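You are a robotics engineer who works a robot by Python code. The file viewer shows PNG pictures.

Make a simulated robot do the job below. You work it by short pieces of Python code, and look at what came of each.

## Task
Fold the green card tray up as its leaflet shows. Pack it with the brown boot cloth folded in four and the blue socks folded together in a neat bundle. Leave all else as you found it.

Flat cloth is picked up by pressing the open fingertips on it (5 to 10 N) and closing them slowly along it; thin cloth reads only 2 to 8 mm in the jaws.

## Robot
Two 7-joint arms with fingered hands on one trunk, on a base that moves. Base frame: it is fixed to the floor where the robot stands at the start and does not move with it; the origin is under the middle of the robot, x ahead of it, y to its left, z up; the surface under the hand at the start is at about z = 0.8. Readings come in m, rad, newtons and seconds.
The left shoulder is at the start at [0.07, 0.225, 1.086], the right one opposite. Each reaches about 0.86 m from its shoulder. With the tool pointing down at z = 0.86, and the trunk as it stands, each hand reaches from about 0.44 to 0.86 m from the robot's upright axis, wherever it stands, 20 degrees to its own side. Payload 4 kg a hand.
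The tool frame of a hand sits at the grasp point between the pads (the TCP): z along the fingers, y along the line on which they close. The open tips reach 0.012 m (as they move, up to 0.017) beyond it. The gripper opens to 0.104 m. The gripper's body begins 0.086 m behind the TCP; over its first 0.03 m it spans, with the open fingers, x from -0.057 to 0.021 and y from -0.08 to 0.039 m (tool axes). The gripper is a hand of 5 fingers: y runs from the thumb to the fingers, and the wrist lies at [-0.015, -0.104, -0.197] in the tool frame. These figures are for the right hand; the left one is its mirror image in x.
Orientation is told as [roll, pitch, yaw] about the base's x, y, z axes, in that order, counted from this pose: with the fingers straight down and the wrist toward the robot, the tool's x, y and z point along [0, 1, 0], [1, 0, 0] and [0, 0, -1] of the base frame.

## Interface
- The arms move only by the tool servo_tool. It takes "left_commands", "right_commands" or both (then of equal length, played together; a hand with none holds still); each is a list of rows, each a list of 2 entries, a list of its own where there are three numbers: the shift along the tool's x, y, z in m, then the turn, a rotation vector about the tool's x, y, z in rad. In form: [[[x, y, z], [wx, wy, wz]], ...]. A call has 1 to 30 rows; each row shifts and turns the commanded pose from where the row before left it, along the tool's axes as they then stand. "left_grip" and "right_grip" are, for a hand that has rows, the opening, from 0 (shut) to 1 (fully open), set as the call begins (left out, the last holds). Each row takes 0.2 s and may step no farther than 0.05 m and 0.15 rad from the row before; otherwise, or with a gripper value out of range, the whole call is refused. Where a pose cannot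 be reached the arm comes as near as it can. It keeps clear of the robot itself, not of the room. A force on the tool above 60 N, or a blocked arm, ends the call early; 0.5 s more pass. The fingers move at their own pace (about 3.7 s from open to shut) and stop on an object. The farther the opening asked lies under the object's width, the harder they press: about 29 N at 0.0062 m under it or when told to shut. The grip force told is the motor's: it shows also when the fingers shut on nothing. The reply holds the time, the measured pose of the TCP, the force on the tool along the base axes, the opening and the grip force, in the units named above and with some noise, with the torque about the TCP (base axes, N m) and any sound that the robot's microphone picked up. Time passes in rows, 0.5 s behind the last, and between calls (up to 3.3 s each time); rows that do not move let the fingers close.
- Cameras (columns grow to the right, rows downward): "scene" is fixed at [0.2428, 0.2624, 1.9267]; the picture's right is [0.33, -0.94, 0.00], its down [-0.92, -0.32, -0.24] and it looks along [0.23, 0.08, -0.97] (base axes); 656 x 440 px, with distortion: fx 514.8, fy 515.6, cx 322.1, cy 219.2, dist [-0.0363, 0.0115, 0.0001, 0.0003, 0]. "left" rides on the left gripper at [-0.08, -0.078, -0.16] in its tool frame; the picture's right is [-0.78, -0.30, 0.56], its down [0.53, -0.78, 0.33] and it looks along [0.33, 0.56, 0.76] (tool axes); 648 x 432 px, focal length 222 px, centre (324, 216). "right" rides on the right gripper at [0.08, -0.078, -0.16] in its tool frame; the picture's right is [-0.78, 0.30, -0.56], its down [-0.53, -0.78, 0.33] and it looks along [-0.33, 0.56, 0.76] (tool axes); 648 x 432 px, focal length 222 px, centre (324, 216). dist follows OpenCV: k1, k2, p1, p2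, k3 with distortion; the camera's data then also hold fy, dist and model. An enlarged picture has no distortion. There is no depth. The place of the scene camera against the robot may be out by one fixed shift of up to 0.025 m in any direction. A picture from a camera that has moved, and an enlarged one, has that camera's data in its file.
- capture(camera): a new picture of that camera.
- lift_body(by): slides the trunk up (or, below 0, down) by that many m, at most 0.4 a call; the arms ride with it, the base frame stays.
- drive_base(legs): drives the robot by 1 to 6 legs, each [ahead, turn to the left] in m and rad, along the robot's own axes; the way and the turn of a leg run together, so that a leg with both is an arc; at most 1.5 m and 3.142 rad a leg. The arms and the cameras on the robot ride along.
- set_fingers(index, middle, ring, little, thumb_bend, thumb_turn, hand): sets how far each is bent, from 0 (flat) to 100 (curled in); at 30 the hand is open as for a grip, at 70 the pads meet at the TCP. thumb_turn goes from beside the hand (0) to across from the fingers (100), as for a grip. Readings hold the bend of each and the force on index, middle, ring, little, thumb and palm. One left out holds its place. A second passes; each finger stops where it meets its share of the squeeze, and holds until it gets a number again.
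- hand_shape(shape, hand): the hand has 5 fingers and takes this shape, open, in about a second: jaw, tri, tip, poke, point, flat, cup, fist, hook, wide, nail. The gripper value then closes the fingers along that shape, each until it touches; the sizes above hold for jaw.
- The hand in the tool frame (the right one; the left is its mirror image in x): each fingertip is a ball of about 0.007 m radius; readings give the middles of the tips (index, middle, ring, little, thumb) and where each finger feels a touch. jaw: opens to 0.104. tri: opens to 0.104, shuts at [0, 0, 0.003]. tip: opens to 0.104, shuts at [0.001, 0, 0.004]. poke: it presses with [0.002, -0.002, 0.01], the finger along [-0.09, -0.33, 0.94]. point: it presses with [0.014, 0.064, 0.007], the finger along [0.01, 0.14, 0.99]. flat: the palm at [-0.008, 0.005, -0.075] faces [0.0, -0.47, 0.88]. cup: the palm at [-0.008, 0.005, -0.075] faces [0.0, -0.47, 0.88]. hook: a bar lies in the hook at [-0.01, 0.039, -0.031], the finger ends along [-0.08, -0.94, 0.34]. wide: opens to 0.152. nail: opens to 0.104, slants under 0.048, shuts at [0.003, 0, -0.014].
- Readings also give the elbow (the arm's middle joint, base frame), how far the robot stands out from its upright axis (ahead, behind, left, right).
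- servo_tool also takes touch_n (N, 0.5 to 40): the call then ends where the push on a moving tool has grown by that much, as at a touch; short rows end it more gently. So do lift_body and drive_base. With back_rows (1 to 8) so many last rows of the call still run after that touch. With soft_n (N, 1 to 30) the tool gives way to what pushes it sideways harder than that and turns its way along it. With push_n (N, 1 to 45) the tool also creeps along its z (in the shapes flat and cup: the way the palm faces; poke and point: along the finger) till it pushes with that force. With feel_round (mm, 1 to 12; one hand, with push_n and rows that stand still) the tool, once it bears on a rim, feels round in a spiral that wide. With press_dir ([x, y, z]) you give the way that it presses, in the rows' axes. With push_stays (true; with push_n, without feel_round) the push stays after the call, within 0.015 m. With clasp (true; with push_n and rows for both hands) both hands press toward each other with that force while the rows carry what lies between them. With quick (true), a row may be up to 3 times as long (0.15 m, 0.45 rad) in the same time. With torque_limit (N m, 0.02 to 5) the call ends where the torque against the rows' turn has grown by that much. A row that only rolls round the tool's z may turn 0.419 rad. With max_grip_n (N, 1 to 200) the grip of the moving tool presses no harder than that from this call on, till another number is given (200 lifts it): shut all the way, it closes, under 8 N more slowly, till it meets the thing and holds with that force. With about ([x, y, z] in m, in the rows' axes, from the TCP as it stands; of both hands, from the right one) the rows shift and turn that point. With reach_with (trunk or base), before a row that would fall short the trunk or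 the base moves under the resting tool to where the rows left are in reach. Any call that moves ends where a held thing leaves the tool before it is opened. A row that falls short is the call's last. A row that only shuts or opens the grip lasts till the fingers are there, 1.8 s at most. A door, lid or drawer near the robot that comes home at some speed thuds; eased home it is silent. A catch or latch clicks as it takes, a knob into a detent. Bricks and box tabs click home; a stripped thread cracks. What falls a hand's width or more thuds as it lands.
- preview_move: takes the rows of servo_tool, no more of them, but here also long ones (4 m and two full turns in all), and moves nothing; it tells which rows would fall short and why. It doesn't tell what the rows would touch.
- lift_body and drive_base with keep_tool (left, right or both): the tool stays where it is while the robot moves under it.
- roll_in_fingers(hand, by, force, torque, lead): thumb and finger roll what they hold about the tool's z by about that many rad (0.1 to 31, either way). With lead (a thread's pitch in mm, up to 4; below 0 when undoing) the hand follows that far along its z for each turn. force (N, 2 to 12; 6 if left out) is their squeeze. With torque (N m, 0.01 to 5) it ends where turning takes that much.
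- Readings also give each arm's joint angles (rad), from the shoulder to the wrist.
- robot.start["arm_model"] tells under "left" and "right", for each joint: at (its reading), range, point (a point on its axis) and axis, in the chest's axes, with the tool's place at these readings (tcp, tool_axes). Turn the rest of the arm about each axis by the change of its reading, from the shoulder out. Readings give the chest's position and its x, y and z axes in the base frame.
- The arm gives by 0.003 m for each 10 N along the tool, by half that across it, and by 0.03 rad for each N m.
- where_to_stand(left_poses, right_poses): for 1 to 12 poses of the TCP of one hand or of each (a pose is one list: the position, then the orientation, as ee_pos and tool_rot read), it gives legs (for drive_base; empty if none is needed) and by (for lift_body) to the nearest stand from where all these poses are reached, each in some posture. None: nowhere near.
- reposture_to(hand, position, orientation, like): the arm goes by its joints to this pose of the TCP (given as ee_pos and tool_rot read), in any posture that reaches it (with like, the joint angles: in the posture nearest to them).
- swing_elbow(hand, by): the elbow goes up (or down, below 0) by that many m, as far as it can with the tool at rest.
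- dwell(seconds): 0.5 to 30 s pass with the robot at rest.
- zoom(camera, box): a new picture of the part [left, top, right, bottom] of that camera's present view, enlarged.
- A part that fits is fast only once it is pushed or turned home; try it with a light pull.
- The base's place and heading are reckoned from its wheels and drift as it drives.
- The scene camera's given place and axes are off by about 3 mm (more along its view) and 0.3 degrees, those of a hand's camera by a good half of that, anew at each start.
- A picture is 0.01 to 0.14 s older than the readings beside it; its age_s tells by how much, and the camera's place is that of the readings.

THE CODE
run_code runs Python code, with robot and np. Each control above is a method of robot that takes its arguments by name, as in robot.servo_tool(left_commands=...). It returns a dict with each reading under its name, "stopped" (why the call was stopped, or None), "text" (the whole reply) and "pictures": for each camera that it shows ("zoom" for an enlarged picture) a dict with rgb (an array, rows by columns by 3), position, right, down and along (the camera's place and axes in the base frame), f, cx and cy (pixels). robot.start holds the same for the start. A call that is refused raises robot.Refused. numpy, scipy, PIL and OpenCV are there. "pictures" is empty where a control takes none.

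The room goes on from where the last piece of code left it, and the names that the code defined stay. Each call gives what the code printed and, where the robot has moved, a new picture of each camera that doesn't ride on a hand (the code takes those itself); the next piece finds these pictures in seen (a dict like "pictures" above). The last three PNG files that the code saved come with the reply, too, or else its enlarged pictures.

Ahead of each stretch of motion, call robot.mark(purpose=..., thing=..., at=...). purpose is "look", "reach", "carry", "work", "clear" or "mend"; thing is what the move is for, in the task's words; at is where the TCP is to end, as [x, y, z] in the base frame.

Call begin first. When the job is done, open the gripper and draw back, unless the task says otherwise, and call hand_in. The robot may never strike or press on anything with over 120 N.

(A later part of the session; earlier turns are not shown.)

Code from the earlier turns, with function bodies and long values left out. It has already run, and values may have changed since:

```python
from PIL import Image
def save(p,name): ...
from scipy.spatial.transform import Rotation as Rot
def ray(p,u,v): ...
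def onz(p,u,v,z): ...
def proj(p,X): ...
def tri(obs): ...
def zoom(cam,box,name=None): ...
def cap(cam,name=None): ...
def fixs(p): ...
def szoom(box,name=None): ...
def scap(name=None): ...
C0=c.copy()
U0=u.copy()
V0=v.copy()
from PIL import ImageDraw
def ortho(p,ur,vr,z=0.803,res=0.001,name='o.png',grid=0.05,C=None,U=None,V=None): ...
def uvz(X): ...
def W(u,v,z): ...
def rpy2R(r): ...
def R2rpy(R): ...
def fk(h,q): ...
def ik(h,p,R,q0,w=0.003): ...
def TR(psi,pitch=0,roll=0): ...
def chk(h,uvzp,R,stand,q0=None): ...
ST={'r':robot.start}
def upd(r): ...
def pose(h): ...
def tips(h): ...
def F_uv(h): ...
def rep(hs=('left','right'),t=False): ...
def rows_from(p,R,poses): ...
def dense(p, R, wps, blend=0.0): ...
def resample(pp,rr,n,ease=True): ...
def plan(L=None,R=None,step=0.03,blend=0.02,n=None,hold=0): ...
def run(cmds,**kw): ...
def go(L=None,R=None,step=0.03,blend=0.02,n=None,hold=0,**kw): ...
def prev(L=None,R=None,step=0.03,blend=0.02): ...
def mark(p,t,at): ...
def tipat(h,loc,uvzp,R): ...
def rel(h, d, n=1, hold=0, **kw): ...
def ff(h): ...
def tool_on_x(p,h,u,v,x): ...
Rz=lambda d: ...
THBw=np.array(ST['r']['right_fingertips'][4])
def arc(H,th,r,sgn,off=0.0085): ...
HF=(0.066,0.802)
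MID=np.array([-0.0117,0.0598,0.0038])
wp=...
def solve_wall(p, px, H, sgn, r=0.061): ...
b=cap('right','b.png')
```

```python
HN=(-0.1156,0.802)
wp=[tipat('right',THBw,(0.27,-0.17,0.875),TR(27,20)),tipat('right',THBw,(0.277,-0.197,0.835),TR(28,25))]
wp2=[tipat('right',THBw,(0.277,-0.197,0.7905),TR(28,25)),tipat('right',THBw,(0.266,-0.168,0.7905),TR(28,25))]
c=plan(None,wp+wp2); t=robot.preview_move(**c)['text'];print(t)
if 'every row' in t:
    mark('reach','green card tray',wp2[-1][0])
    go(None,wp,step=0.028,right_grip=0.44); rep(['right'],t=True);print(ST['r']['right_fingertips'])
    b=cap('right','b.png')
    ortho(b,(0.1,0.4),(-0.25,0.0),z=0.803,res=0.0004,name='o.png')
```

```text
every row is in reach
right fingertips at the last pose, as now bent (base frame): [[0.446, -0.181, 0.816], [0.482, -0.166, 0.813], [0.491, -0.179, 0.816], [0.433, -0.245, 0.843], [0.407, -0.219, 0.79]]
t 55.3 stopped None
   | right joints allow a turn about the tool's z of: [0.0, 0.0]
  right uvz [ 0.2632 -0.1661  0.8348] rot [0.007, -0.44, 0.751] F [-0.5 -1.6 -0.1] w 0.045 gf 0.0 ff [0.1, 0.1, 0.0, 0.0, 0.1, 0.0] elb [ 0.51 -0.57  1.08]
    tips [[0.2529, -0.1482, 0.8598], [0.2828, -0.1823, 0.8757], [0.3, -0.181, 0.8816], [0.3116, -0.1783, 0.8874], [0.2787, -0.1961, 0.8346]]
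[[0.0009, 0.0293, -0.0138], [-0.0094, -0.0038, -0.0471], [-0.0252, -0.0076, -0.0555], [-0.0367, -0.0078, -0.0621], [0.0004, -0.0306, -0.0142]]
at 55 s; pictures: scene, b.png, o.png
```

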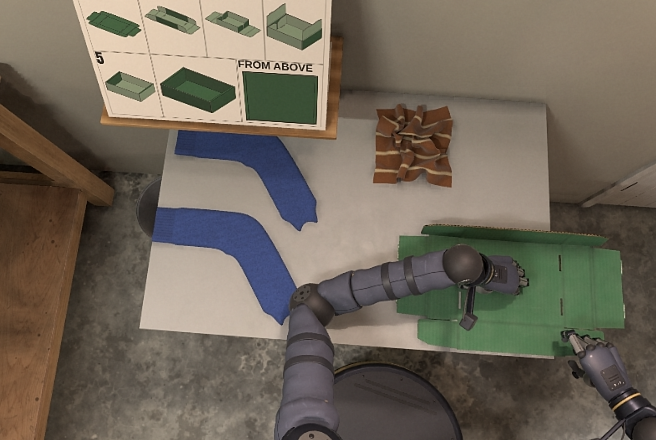

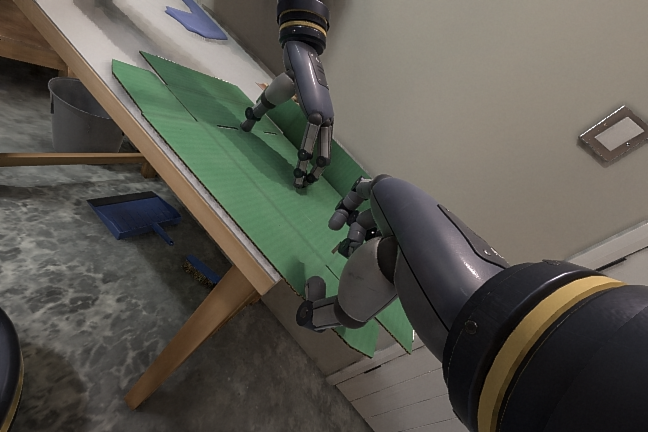

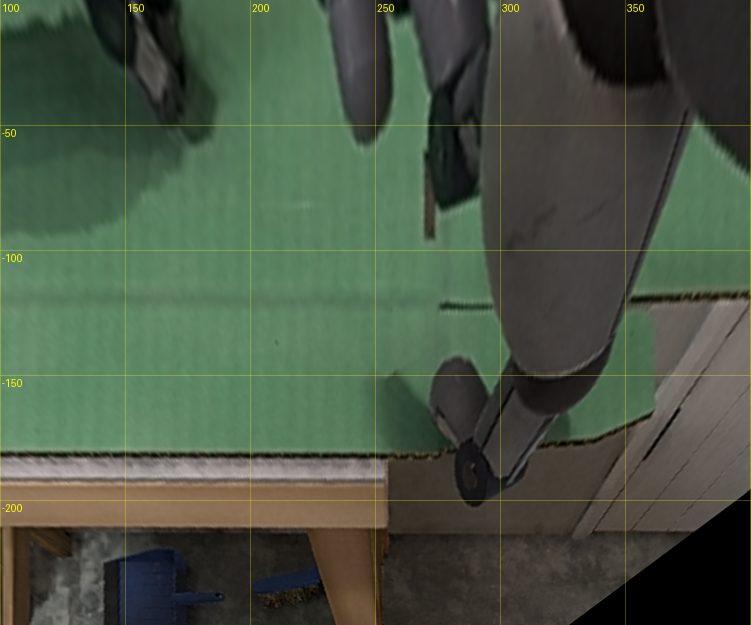

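```python
print(ST['r']['right_joint angles'])
THBw=np.array([0.001,-0.031,-0.0143])
HN=(-0.1175,0.802)
wp2=[tipat('right',THBw,(0.279,-0.199,0.7905),TR(28,25)),tipat('right',THBw,(0.268,-0.170,0.7905),TR(28,25))]
def nearp(th,r=0.051,off=0.0065):
    f=min(1,max(0,(th-15)/110))
    return tipat('right',THBw,(0.268-0.012*min(1,max(0,(th-40)/50)),*arc(HN,th,r,-1,off=off)),TR(28-14*f,25-22*f))
wp3=[nearp(th) for th in range(5,96,10)]
t=robot.preview_move(**plan(None,wp2+wp3+[nearp(120),nearp(140)],step=0.02))['text'];print(t)
if 'every row' in t:
    go(None,wp2,step=0.014,blend=0.004); rep(['right'],t=True)
    a=zoom('right',[250,230,400,350],'a.png')
    if ff('right').max()<3 and not ST['r']['stopped']:
        mark('work','green card tray',nearp(140)[0])
        go(None,wp3,step=0.011,blend=0.003); rep(t=True)
        b=cap('left','b.png')
```

```text
[1.047, 1.578, -1.539, 2.37, 0.689, -0.171, 0.565]
every row is in reach
right fingertips at the last pose, as now bent (base frame): [[0.54, -0.156, 0.843], [0.513, -0.182, 0.874], [0.518, -0.197, 0.882], [0.522, -0.207, 0.889], [0.487, -0.185, 0.841]]
t 59.4 stopped None
   | right joints allow a turn about the tool's z of: [2.443, 0.0]
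  right uvz [ 0.2526 -0.1397  0.7906] rot [-0.003, -0.435, 0.754] F [ 0.  -2.6 -0.2] w 0.045 gf 0.1 ff [0.1, 0.0, 0.1, 0.0, 0.3, 0.1] elb [ 0.51 -0.52  1.05]
    tips [[0.242, -0.1218, 0.8155], [0.2717, -0.1559, 0.8317], [0.2889, -0.1547, 0.8378], [0.3004, -0.1519, 0.8437], [0.268, -0.1697, 0.7906]]
t 62.2 stopped None
   | right joints allow a turn about the tool's z of: [2.094, -3.665]
  left uvz [ 0.1121 -0.0447  0.8125] rot [0.012, -0.033, -1.297] F [-1.5  3.5 21.7] w 0.0943 gf 0.2 ff [0.0, 9.9, 0.0, 0.1, 12.4, 0.1] elb [-0.27 -0.12  0.88]
    tips [[0.1708, -0.0504, 0.8108], [0.1716, -0.0318, 0.8105], [0.1712, -0.0169, 0.8151], [0.1676, -0.001, 0.8338], [0.0541, -0.0461, 0.8101]]
  right uvz [ 0.247  -0.0891  0.8444] rot [-0.002, -0.161, 0.578] F [ 1.3 -5.3  0.4] w 0.0446 gf 0.2 ff [0.0, 0.0, 0.0, 0.1, 4.9, 0.0] elb [ 0.51 -0.44  1.08]
    tips [[0.2379, -0.064, 0.8627], [0.2593, -0.097, 0.8903], [0.2759, -0.097, 0.898], [0.2872, -0.0947, 0.9045], [0.2566, -0.1202, 0.8535]]
at 63 s; pictures: scene, a.png, b.png
```

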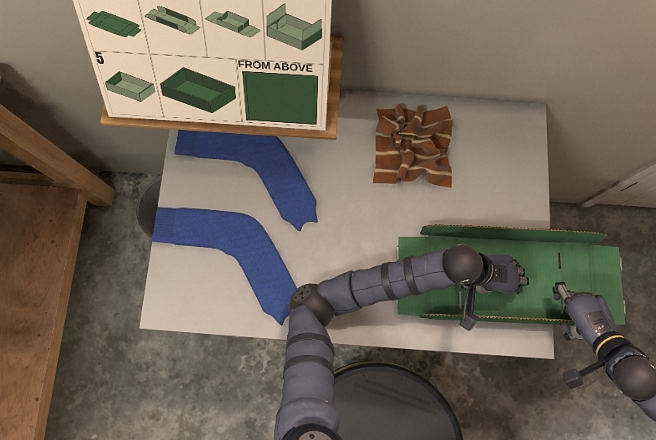

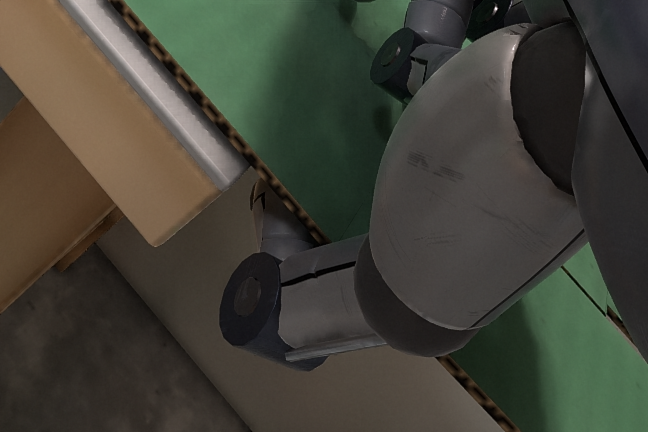

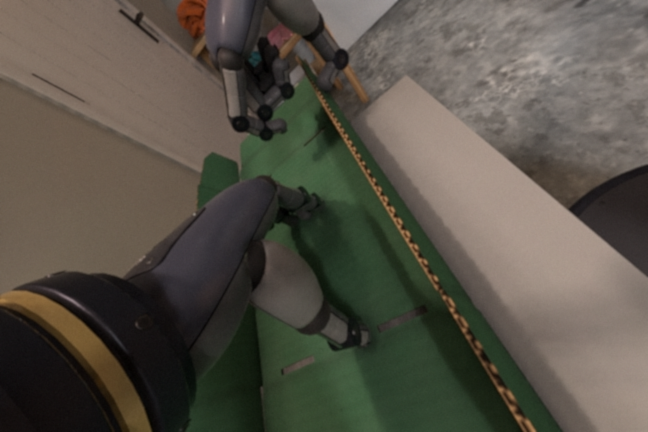

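```python
wp3=[nearp(th,r=0.049) for th in (105,115,125,135,144)]
go(None,wp3,step=0.009,blend=0.003); rep(['right'],t=True)
def wall_angle(tip,H,sgn,off=0.0085):
    x=sgn*(tip[1]-H[0]);z=tip[2]-H[1];return np.degrees(np.arctan2(z,x)+np.arcsin(off/np.hypot(x,z)))
print(wall_angle(tips('right')[4],HN,-1))
for th in (149,153):
    if ff('right')[4]>7.5: break
    go(None,[nearp(th,r=0.049)],n=2); print(th,ff('right'),wall_angle(tips('right')[4],HN,-1))
upd(robot.dwell(seconds=2.5)); rep(t=True)
b=cap('left','b.png')
Z=szoom([400,200,640,345],'z.png')
```

```text
t 66.4 stopped None
   | right joints allow a turn about the tool's z of: [2.269, -3.491]
  right uvz [ 0.248  -0.0523  0.8288] rot [0.004, -0.047, 0.51] F [  1.3 -11.7   9. ] w 0.0457 gf 0.1 ff [0.1, 0.0, 0.0, 0.1, 12.6, 0.0] elb [ 0.5  -0.38  1.08]
    tips [[0.2402, -0.0248, 0.844], [0.2587, -0.0558, 0.8756], [0.2751, -0.056, 0.8838], [0.2864, -0.0537, 0.8903], [0.255, -0.0831, 0.8424]]
139.60118127098906
t 68.9 stopped None
  left uvz [ 0.1107 -0.0454  0.8129] rot [0.014, -0.033, -1.295] F [-3.2  3.4 22. ] w 0.094 gf 0.0 ff [0.1, 9.5, 0.1, 0.0, 12.6, 0.0] elb [-0.27 -0.12  0.88]
    tips [[0.1694, -0.0509, 0.8111], [0.1691, -0.0336, 0.8116], [0.1698, -0.0175, 0.8155], [0.1661, -0.0016, 0.8343], [0.0527, -0.0461, 0.8089]]
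  right uvz [ 0.2484 -0.0519  0.8284] rot [0.002, -0.047, 0.511] F [  2.7 -11.6   8. ] w 0.045 gf 0.0 ff [0.0, 0.0, 0.0, 0.1, 11.7, 0.1] elb [ 0.5  -0.38  1.08]
    tips [[0.2406, -0.0244, 0.8436], [0.2591, -0.0554, 0.8753], [0.2754, -0.0556, 0.8834], [0.2867, -0.0533, 0.89], [0.2547, -0.0822, 0.8419]]
at 69 s; pictures: scene, b.png, z.png
```

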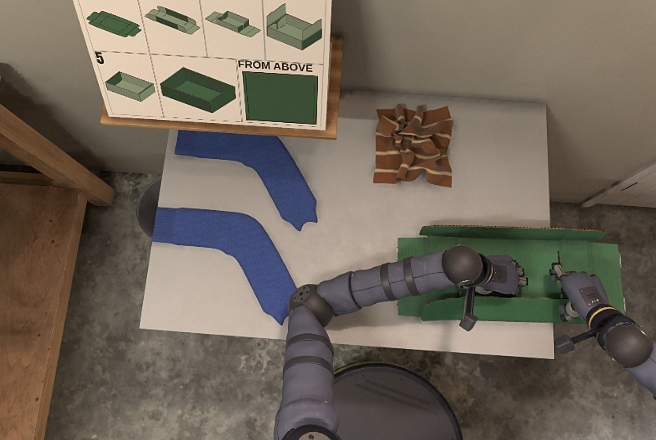

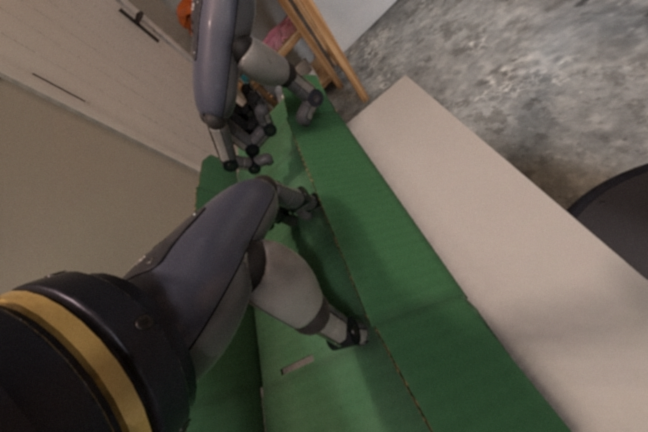

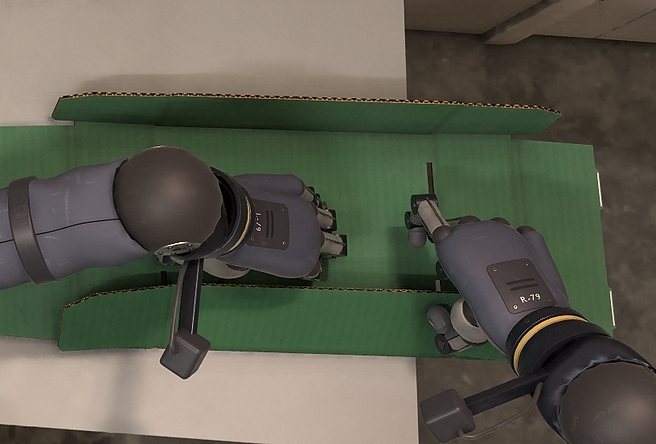

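```python
wp=[nearp(th,r=0.052,off=0.0085) for th in (125,108,92,76)]+[tipat('right',THBw,(0.275,-0.15,0.895),TR(30,5))]
mark('clear','green card tray',wp[-1][0])
go(None,wp,step=0.016,blend=0.006); rep(['right'],t=True)
TR_=dict(cu=0.159,cv=-0.025,rot=1.0,wf=80,wn=78,eFR=0,eNR=0,eFL=0,eNL=0,aR=0,bR=0,cR=0,aL=0,bL=0,cL=0,z=0.8015)
def Rax(ax,d): return Rot.from_rotvec(np.radians(d)*np.array(ax,float)).as_matrix()
def model(m):
    out={}
    hb=0.0918;ha=0.1145;he=0.118
    out['floor']=np.array([[-he,-hb,0],[he,-hb,0],[he,hb,0],[-he,hb,0]])
    for sa in (-1,1):
        for sb in (-1,1):
            out['slot%d%d'%(sa,sb)]=np.array([[sa*0.1085,sb*0.03,0.0015],[sa*0.1125,sb*0.03,0.0015],[sa*0.1125,sb*0.066,0.0015],[sa*0.1085,sb*0.066,0.0015]])
    for sb,k in ((1,'F'),(-1,'N')):
        Rw=Rax([sb,0,0],m['wf' if sb>0 else 'wn']);o=np.array([0,sb*hb,0])
        out['wall'+k]=np.array([[-ha,0,0],[ha,0,0],[ha,sb*0.0617,0],[-ha,sb*0.0617,0]])@Rw.T+o
        for sa,j in ((1,'R'),(-1,'L')):
            E=np.array([[0,0.0037,0],[0.083,0.0037,0],[0.0865,0.007,0],[0.0865,0.043,0],[0.061,0.055,0],[0,0.060,0]])*[sa,sb,1]
            E=E@Rax([0,-sa,0],m['e'+k+j]).T+[sa*ha,0,0]
            out['ear'+k+j]=E@Rw.T+o
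    for sa,j in ((1,'R'),(-1,'L')):
        o=np.array([sa*he,0,0.]);ang=0
        for nm,L,w0,w1,key in (('outer',0.0615,0.0927,0.0927,'a'),('rim',0.0075,0.0895,0.0895,'b'),('inner',0.060,0.0885,0.085,'c')):
            ang+=m[key+j];d=np.array([sa*np.cos(np.radians(ang)),0,np.sin(np.radians(ang))])
            out[nm+j]=np.array([o+[0,w0,0],o+d*L+[0,w1,0],o+d*L-[0,w1,0],o-[0,w0,0]]);o=o+d*L
    Rr=Rax([0,0,1],m['rot'])
    return {k:v@Rr.T+[m['cu'],m['cv'],m['z']] for k,v in out.items()}
def Wn(P): 
    P=np.atleast_2d(P);X=C0[None]+P[:,:1]*U0+P[:,1:2]*V0;X[:,2]=P[:,2];return X
def overlay(p,m,name,sc=2,keys=None):
    I=Image.fromarray(np.asarray(p['rgb']).astype(np.uint8));I=I.resize((I.size[0]*sc,I.size[1]*sc),Image.BICUBIC);d=ImageDraw.Draw(I,'RGBA')
    for k,v in model(m).items():
        if keys and not any(k.startswith(x) for x in keys): continue
        X=Wn(v)
        if ((X-p['position'])@p['along']).min()<0.01: continue
        px=(proj(p,X)+0.0)*sc
        d.line([tuple(x) for x in np.vstack([px,px[:1]])],fill=(255,60,255,170),width=1)
    I.save(name)
Z=szoom([390,200,640,345]);overlay(Z,TR_,'z.png')
b=cap('left');overlay(b,TR_,'b.png')
c_=cap('right');overlay(c_,TR_,'c.png')
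```

```text
t 71.7 stopped None
   | right joints allow a turn about the tool's z of: [2.443, -3.316]
  right uvz [ 0.2601 -0.119   0.8782] rot [-0.002, -0.093, 0.791] F [-0.6 -0.9 -0.7] w 0.0454 gf 0.0 ff [0.0, 0.1, 0.0, 0.0, 0.0, 0.0] elb [ 0.51 -0.47  1.09]
    tips [[0.2453, -0.0954, 0.8947], [0.2723, -0.1214, 0.9248], [0.2882, -0.1174, 0.9328], [0.2986, -0.1124, 0.9394], [0.2748, -0.1469, 0.8902]]
at 73 s; pictures: scene, z.png, b.png, c.png
```

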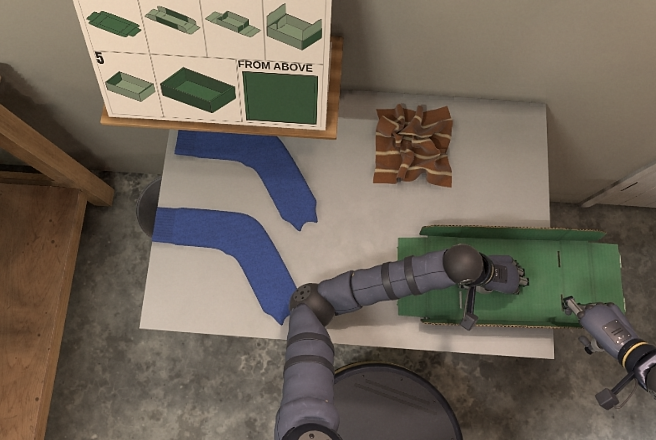

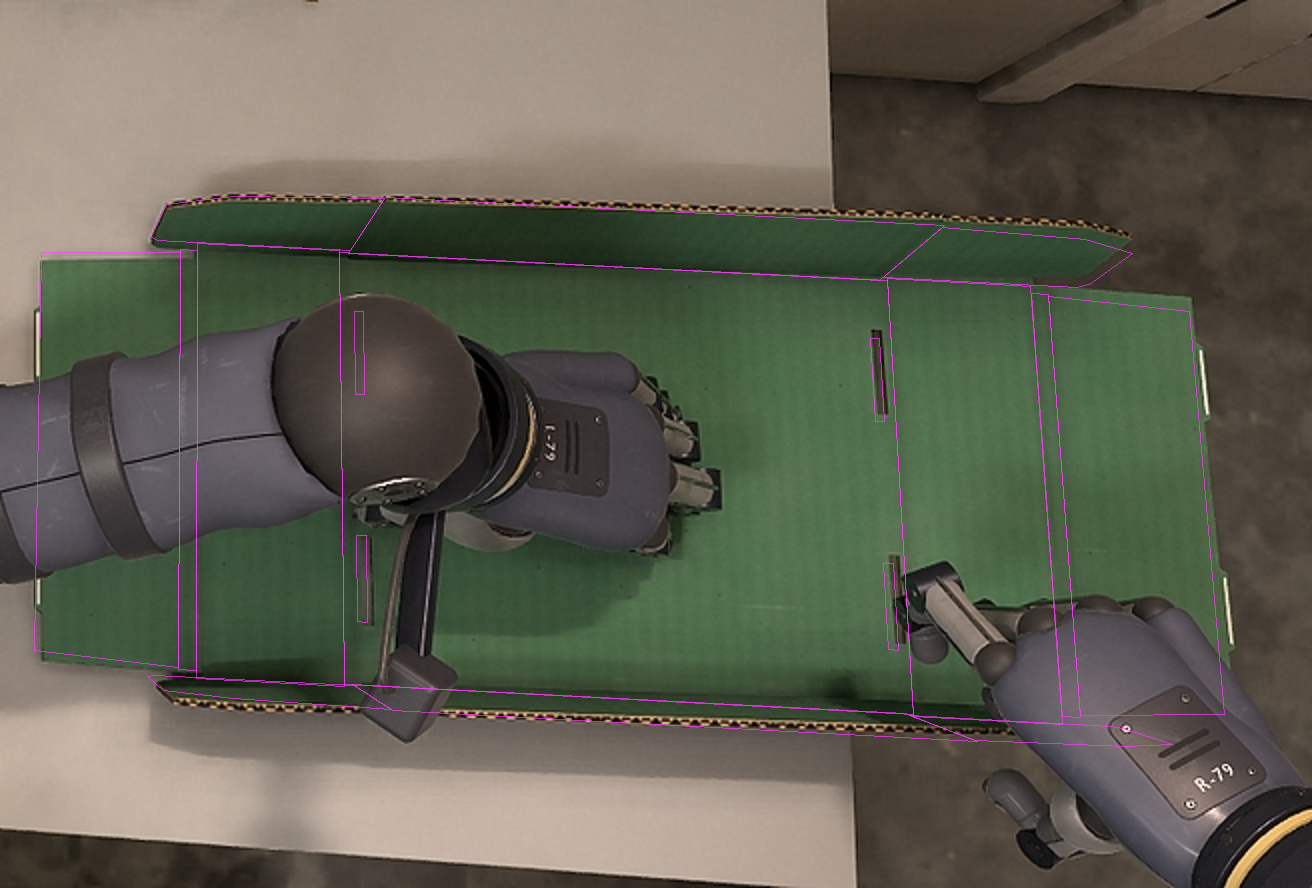

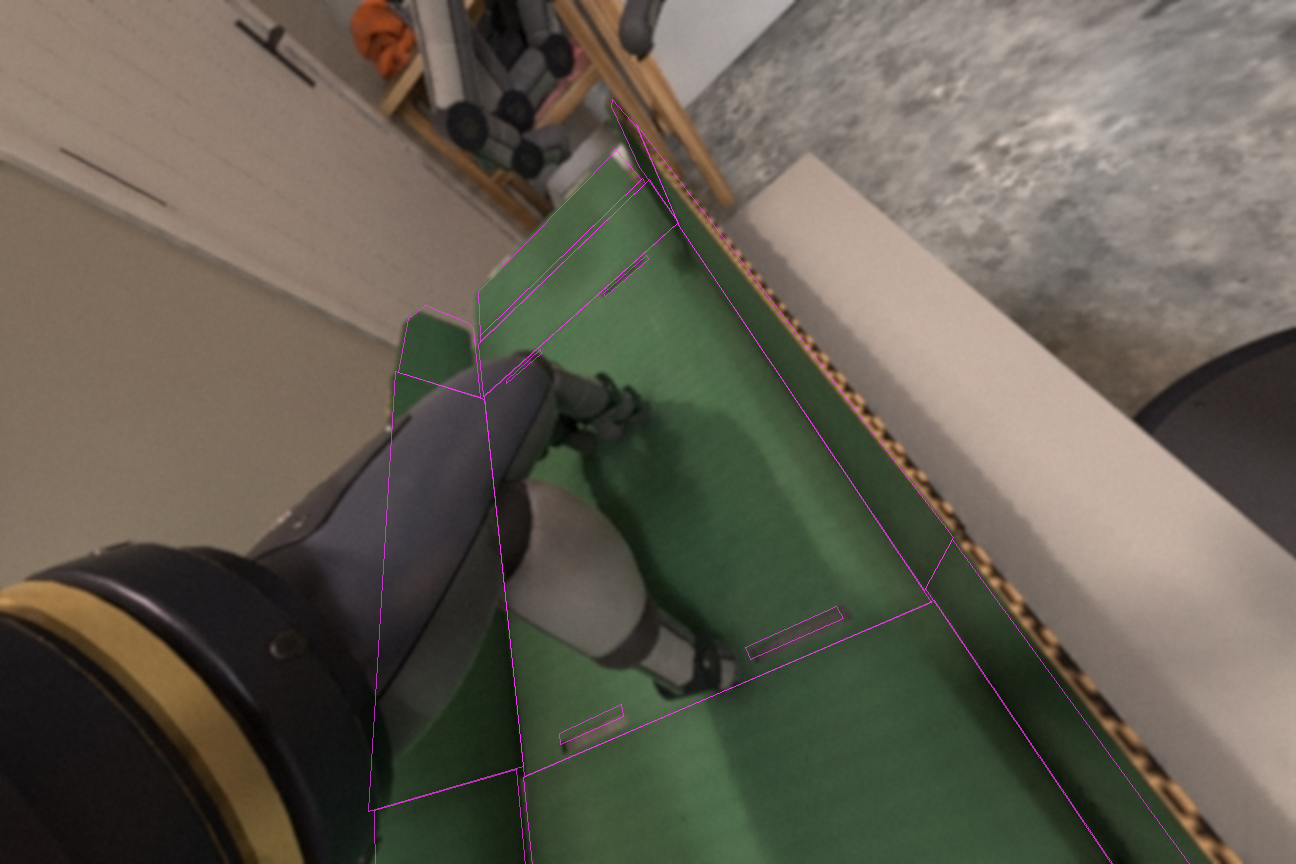

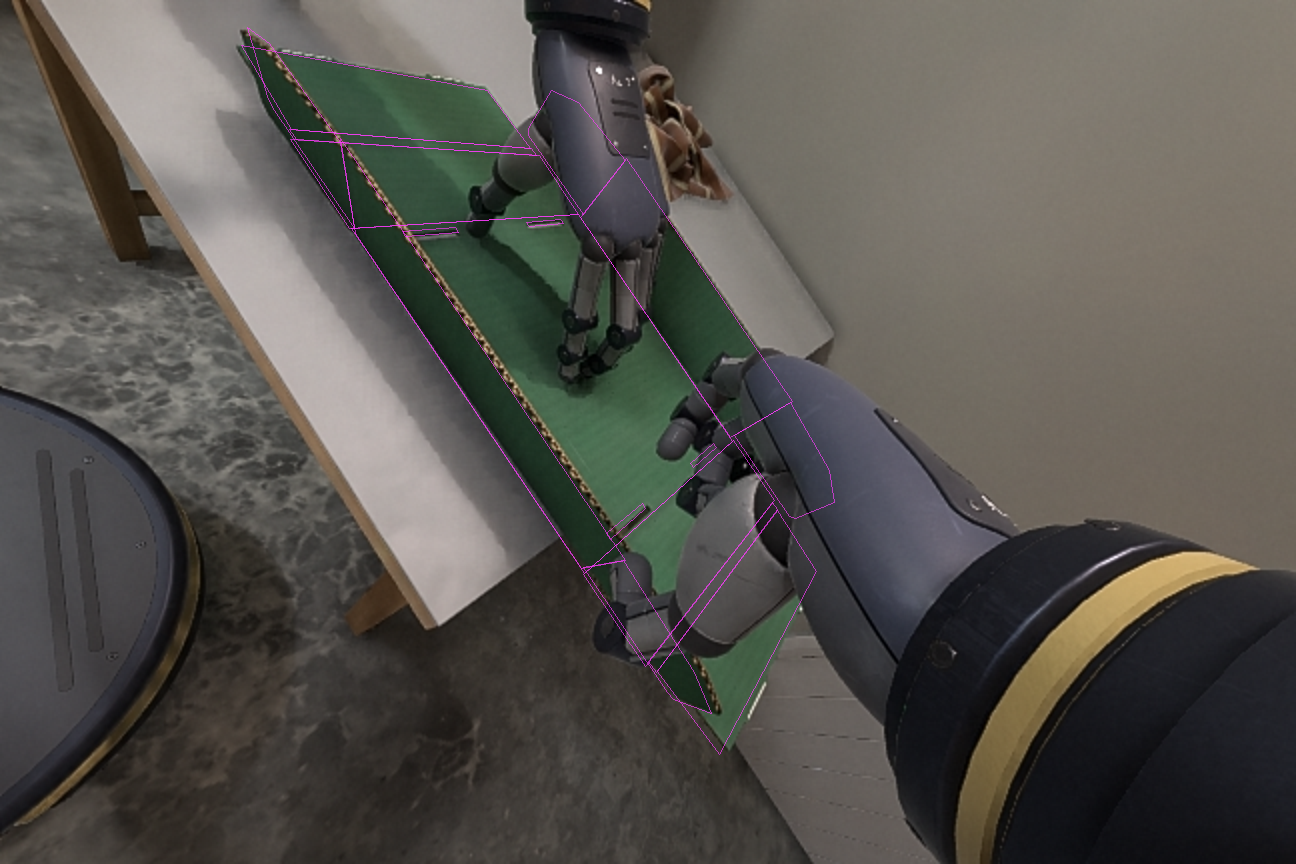

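```python
TR_.update(cu=0.160,cv=-0.0245,rot=1.9,wf=79,wn=78)
IDXo=np.array([0.0015,0.0587,0.0033])
def earpt(m,sa,sb,phi,rho=0.058,h=0.036,off=0.0085):
    P=np.array([sa*rho,sb*h,-off])@Rax([0,-sa,0],phi).T+[sa*0.1145,0,0]
    P=P@Rax([sb,0,0],m['wf' if sb>0 else 'wn']).T+[0,sb*0.0918,0]
    return P@Rax([0,0,1],m['rot']).T+[m['cu'],m['cv'],m['z']]
Re=TR(45,-20)
p0=earpt(TR_,1,-1,-14); print(p0,earpt(TR_,1,-1,90),earpt(TR_,1,-1,140))
wpA=[tipat('right',IDXo,p0+[0,-0.004,0.06],Re),tipat('right',IDXo,p0,Re)]
wpB=[tipat('right',IDXo,earpt(TR_,1,-1,ph),Re) for ph in range(0,141,14)]
t=robot.preview_move(**plan(None,wpA+wpB,step=0.025))['text'];print(t)
if 'every row' in t:
    mark('reach','green card tray',wpA[-1][0])
    go(None,wpA[:1],step=0.02,right_grip=1.0,hold=2); rep(['right'],t=True);print(ST['r']['right_fingertips'])
    c_=cap('right');overlay(c_,TR_,'c.png')
```

```text
[ 0.3326 -0.1399  0.8321] [ 0.2843 -0.063   0.8488] [ 0.2374 -0.0784  0.8458]
every row is in reach
right fingertips at the last pose, as now bent (base frame): [[0.475, -0.186, 0.872], [0.474, -0.209, 0.915], [0.488, -0.217, 0.924], [0.498, -0.221, 0.93], [0.448, -0.235, 0.894]]
t 77.3 stopped None
   | right joints allow a turn about the tool's z of: [3.142, -2.793]
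  right uvz [ 0.3724 -0.1814  0.9154] rot [0.005, 0.347, 1.045] F [-1.2 -0.5  1.5] w 0.0968 gf 0.1 ff [0.0, 0.1, 0.0, 0.0, 0.1, 0.1] elb [ 0.51 -0.48  1.11]
    tips [[0.3356, -0.144, 0.8935], [0.3705, -0.1658, 0.9609], [0.3823, -0.1552, 0.9701], [0.3891, -0.1457, 0.9763], [0.412, -0.2218, 0.9342]]
[[-0.0002, 0.0568, 0.0027], [-0.0094, -0.0038, -0.0471], [-0.0252, -0.0076, -0.0555], [-0.0367, -0.0078, -0.0621], [0.0002, -0.0596, 0.0016]]
at 77 s; pictures: scene, c.png
```

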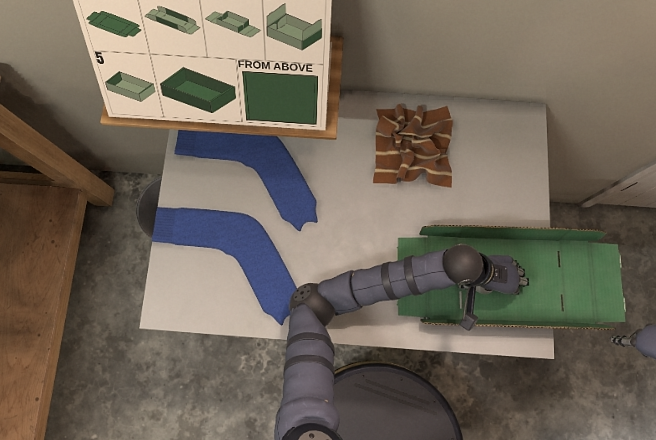

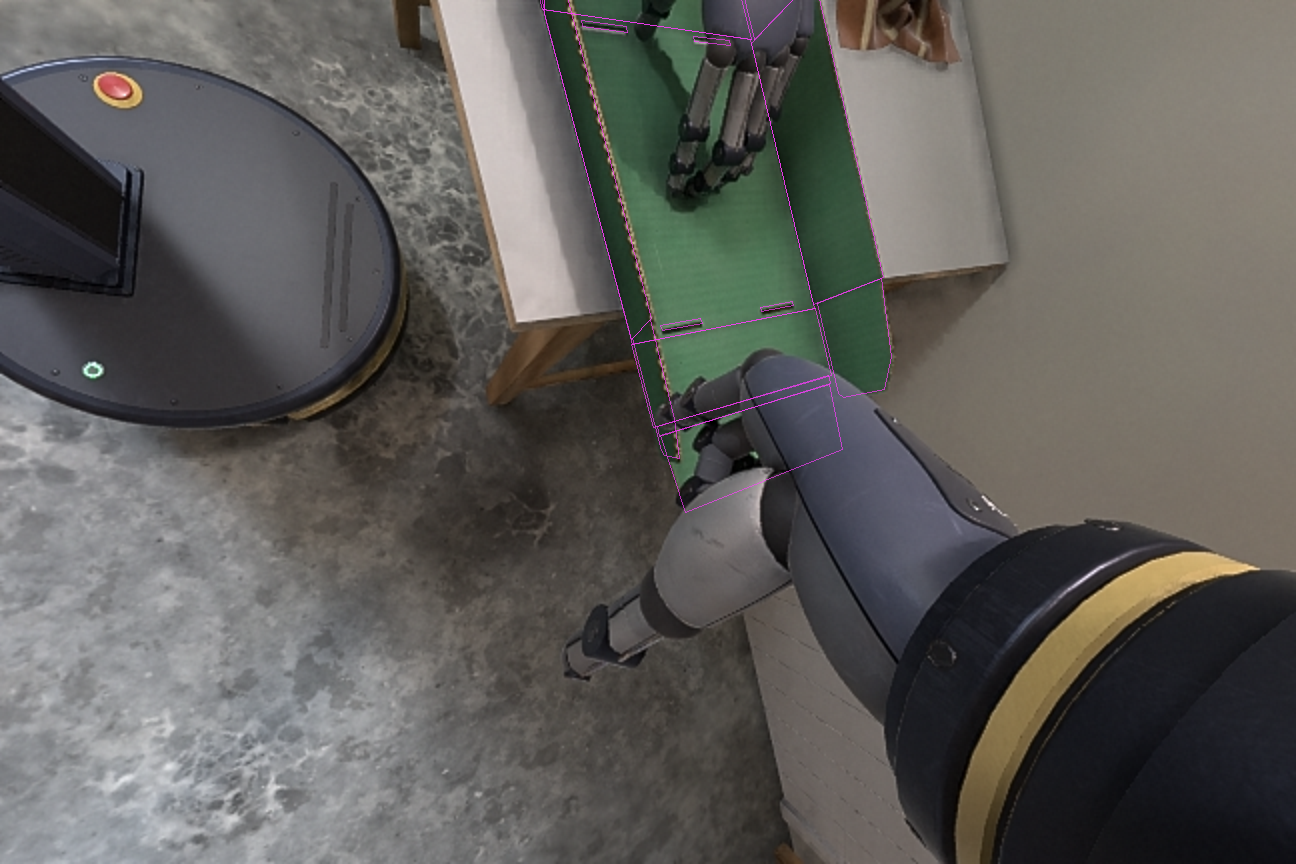

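```python
wp=[tipat('right',IDXo,p0+[0,-0.007,0.002],Re)]+wpB
mark('work','green card tray',wp[-1][0])
go(None,wp,step=0.014,blend=0.004,hold=4); rep(['right'],t=True)
Z=szoom([390,200,640,345]);overlay(Z,dict(TR_,eNR=140),'z.png')
b=zoom('left',[180,0,420,220]);overlay(b,dict(TR_,eNR=140),'b.png')
```

```text
t 82.5 stopped None
   | right joints allow a turn about the tool's z of: [3.142, -2.967]
  right uvz [ 0.2766 -0.1156  0.8684] rot [-0.004, 0.352, 1.051] F [-0.2 -0.4 -0.6] w 0.104 gf 0.1 ff [0.4, 0.1, 0.1, 0.0, 0.1, 0.1] elb [ 0.49 -0.37  1.12]
    tips [[0.2381, -0.0767, 0.8456], [0.2741, -0.1001, 0.914], [0.2857, -0.0894, 0.9232], [0.2924, -0.0798, 0.9295], [0.3166, -0.1549, 0.8888]]
at 83 s; pictures: scene, z.png, b.png
```

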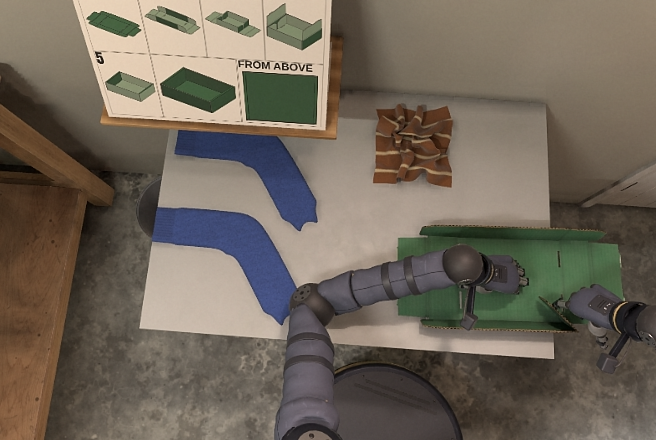

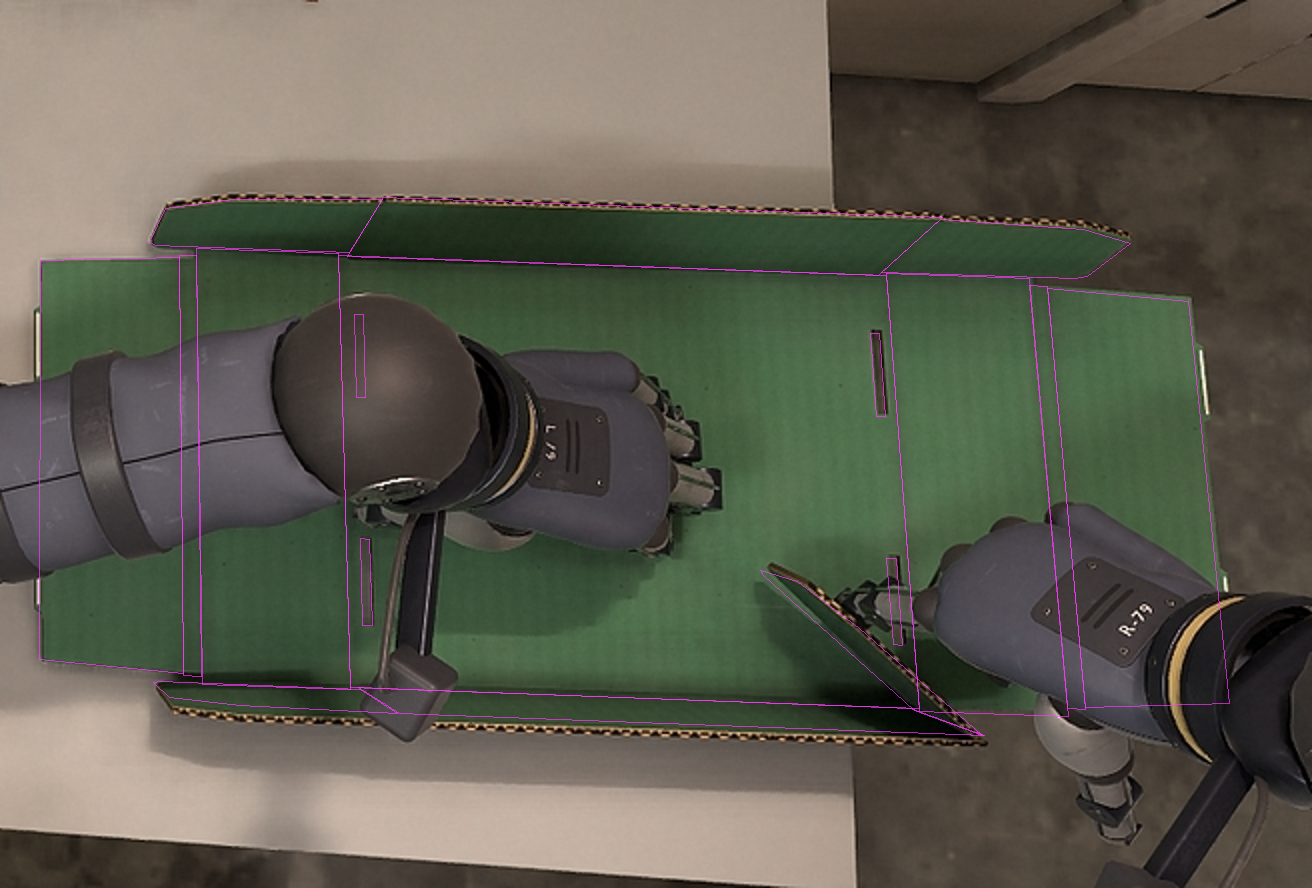

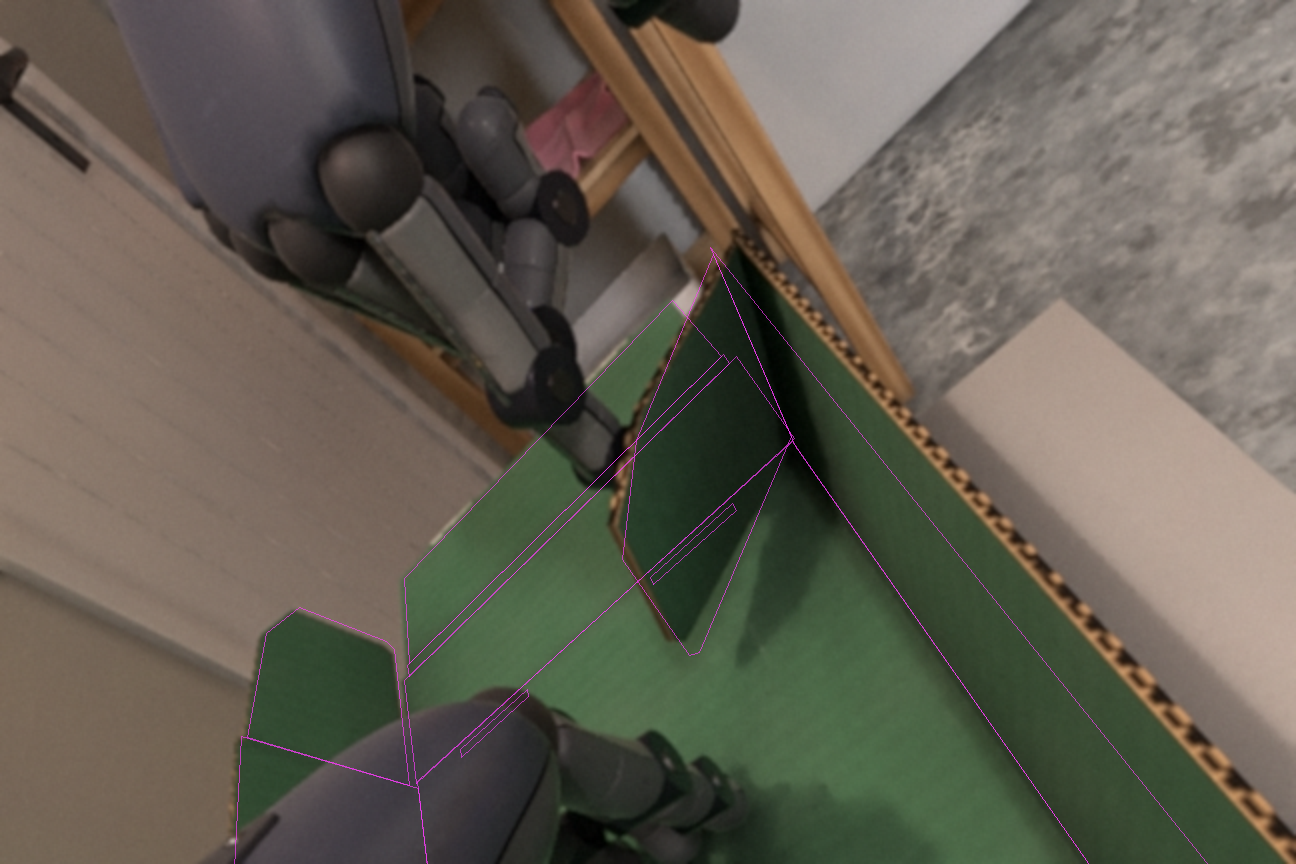

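```python
p1=earpt(TR_,1,1,-14)+[0,0.004,0]
wp=[tipat('right',IDXo,earpt(TR_,1,-1,ph,h=h),Re) for ph,h in ((120,0.036),(100,0.038),(80,0.042),(62,0.055))]+[tipat('right',IDXo,(0.33,-0.03,0.895),Re),tipat('right',IDXo,p1+[0,0,0.055],Re)]
mark('reach','green card tray',wp[-1][0])
go(None,wp,step=0.022,blend=0.008); rep(['right'],t=True)
Z=szoom([390,200,640,345]);overlay(Z,dict(TR_,eNR=72),'z.png')
b=cap('right');overlay(b,dict(TR_,eNR=72),'b.png')
```

```text
t 86.7 stopped None
   | right joints allow a turn about the tool's z of: [2.793, -0.349]
  right uvz [0.3625 0.0682 0.9104] rot [0.0, 0.352, 1.053] F [-0.4 -0.4  1.1] w 0.104 gf 0.0 ff [0.1, 0.1, 0.0, 0.1, 0.1, 0.0] elb [ 0.41 -0.25  1.12]
    tips [[0.3239, 0.107, 0.8876], [0.3601, 0.0838, 0.9559], [0.3717, 0.0945, 0.9651], [0.3784, 0.1041, 0.9714], [0.4025, 0.029, 0.9308]]
at 87 s; pictures: scene, z.png, b.png
```

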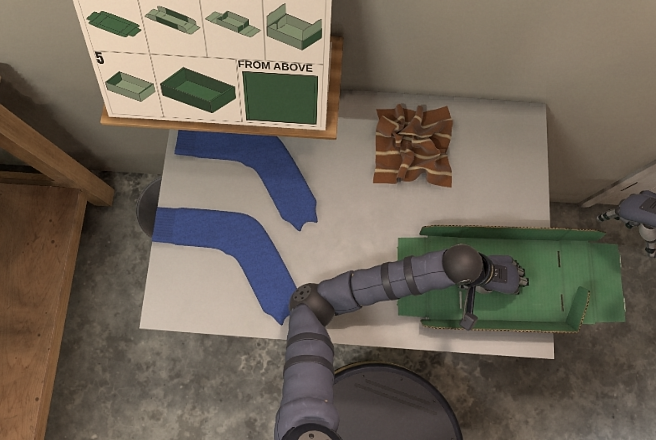

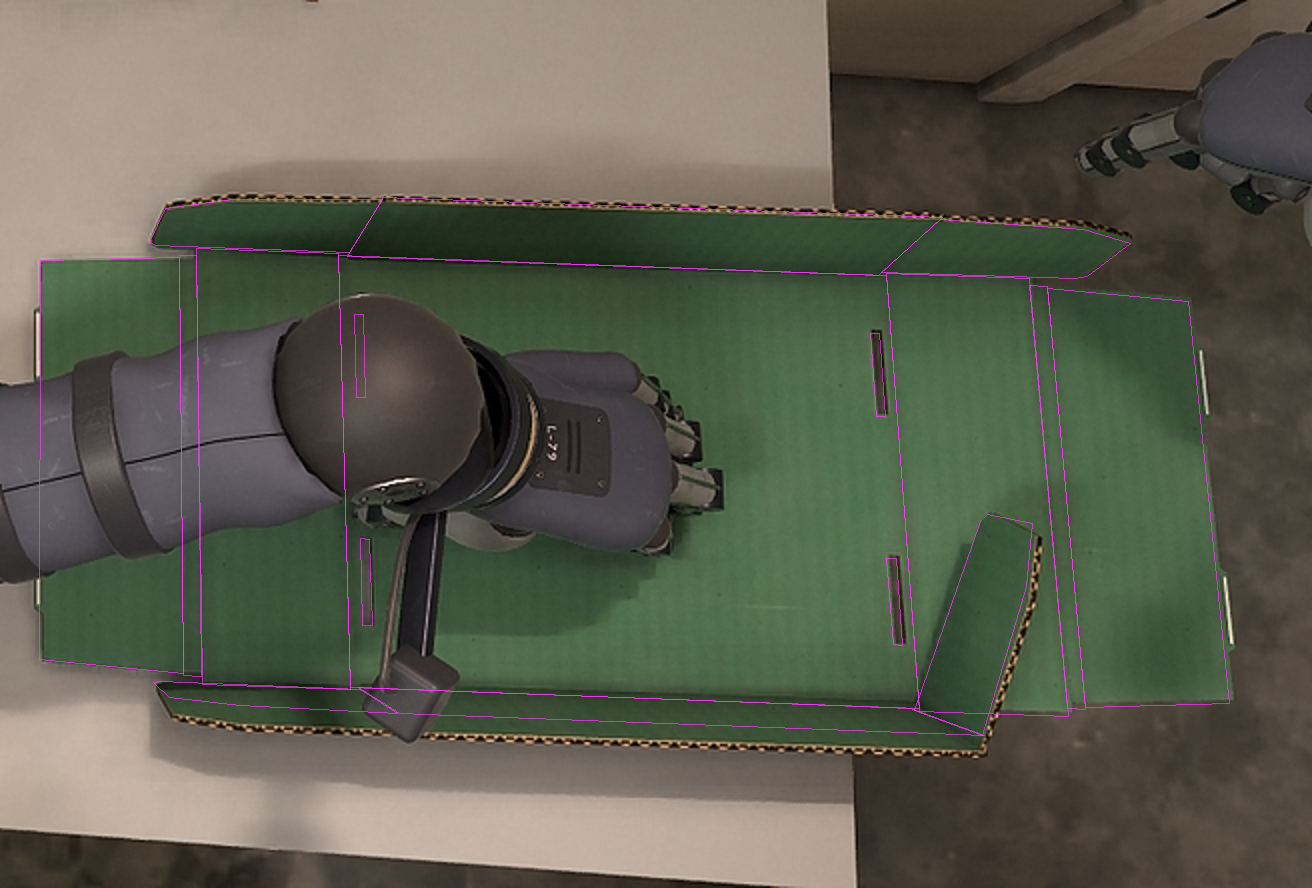

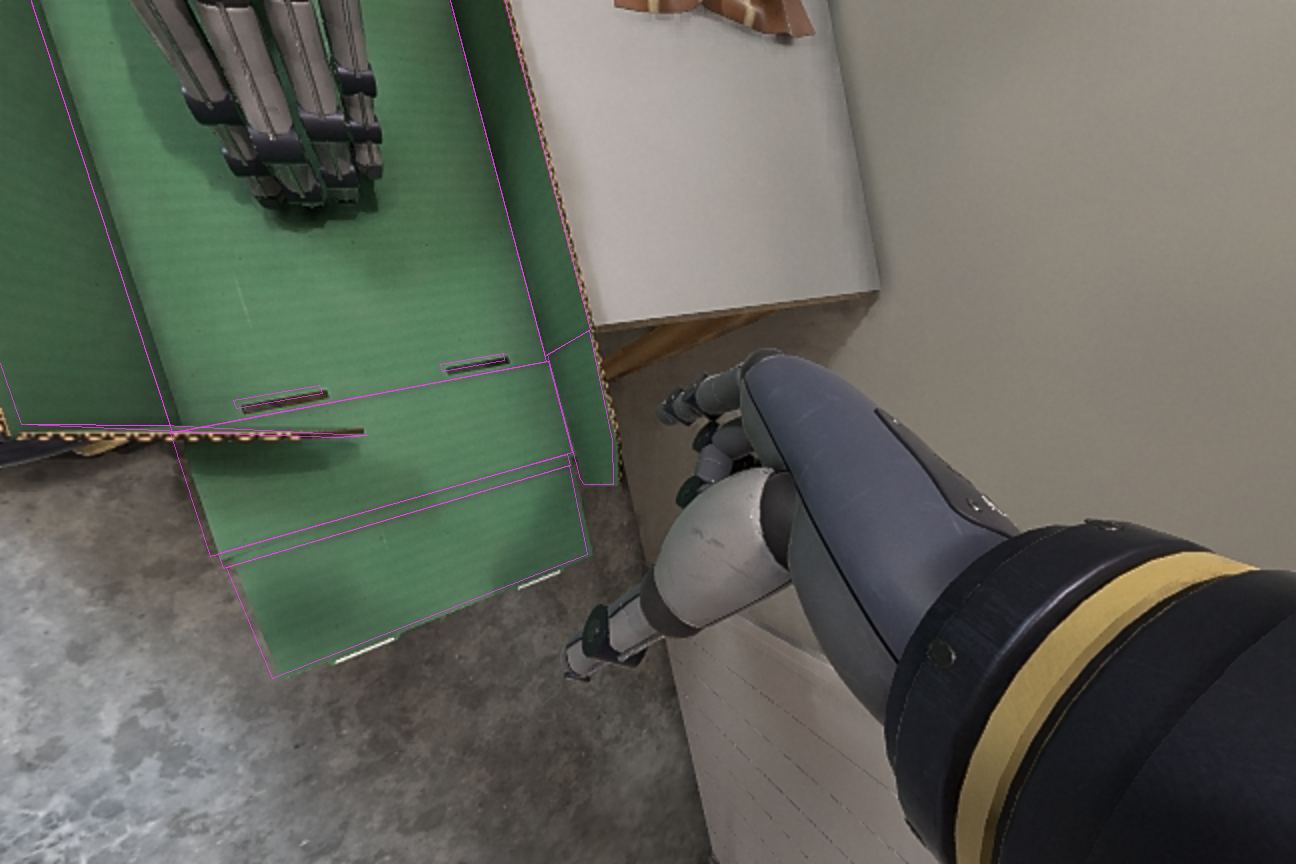

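```python
wp=[tipat('right',IDXo,p1+[0,-0.004,0.003],Re)]+[tipat('right',IDXo,earpt(TR_,1,1,ph,h=0.033),Re) for ph in list(range(0,141,14))+[146]]
mark('work','green card tray',wp[-1][0])
go(None,wp,step=0.016,blend=0.004,hold=2); rep(['right'],t=True)
Z=szoom([390,200,640,345]);overlay(Z,dict(TR_,eNR=72,wn=70,eFR=146),'z.png')
b=cap('right');overlay(b,dict(TR_,eNR=72,wn=70,eFR=146),'b.png')
```

```text
t 91.5 stopped None
   | right joints allow a turn about the tool's z of: [3.142, -1.396]
  right uvz [0.2683 0.0003 0.8651] rot [0.004, 0.347, 1.052] F [-1.  -1.   0.7] w 0.104 gf 0.0 ff [0.5, 0.0, 0.0, 0.0, 0.1, 0.0] elb [ 0.44 -0.29  1.11]
    tips [[0.2286, 0.0393, 0.8435], [0.2663, 0.0159, 0.9106], [0.278, 0.0266, 0.9198], [0.2847, 0.0362, 0.926], [0.3084, -0.039, 0.8852]]
at 92 s; pictures: scene, z.png, b.png
```

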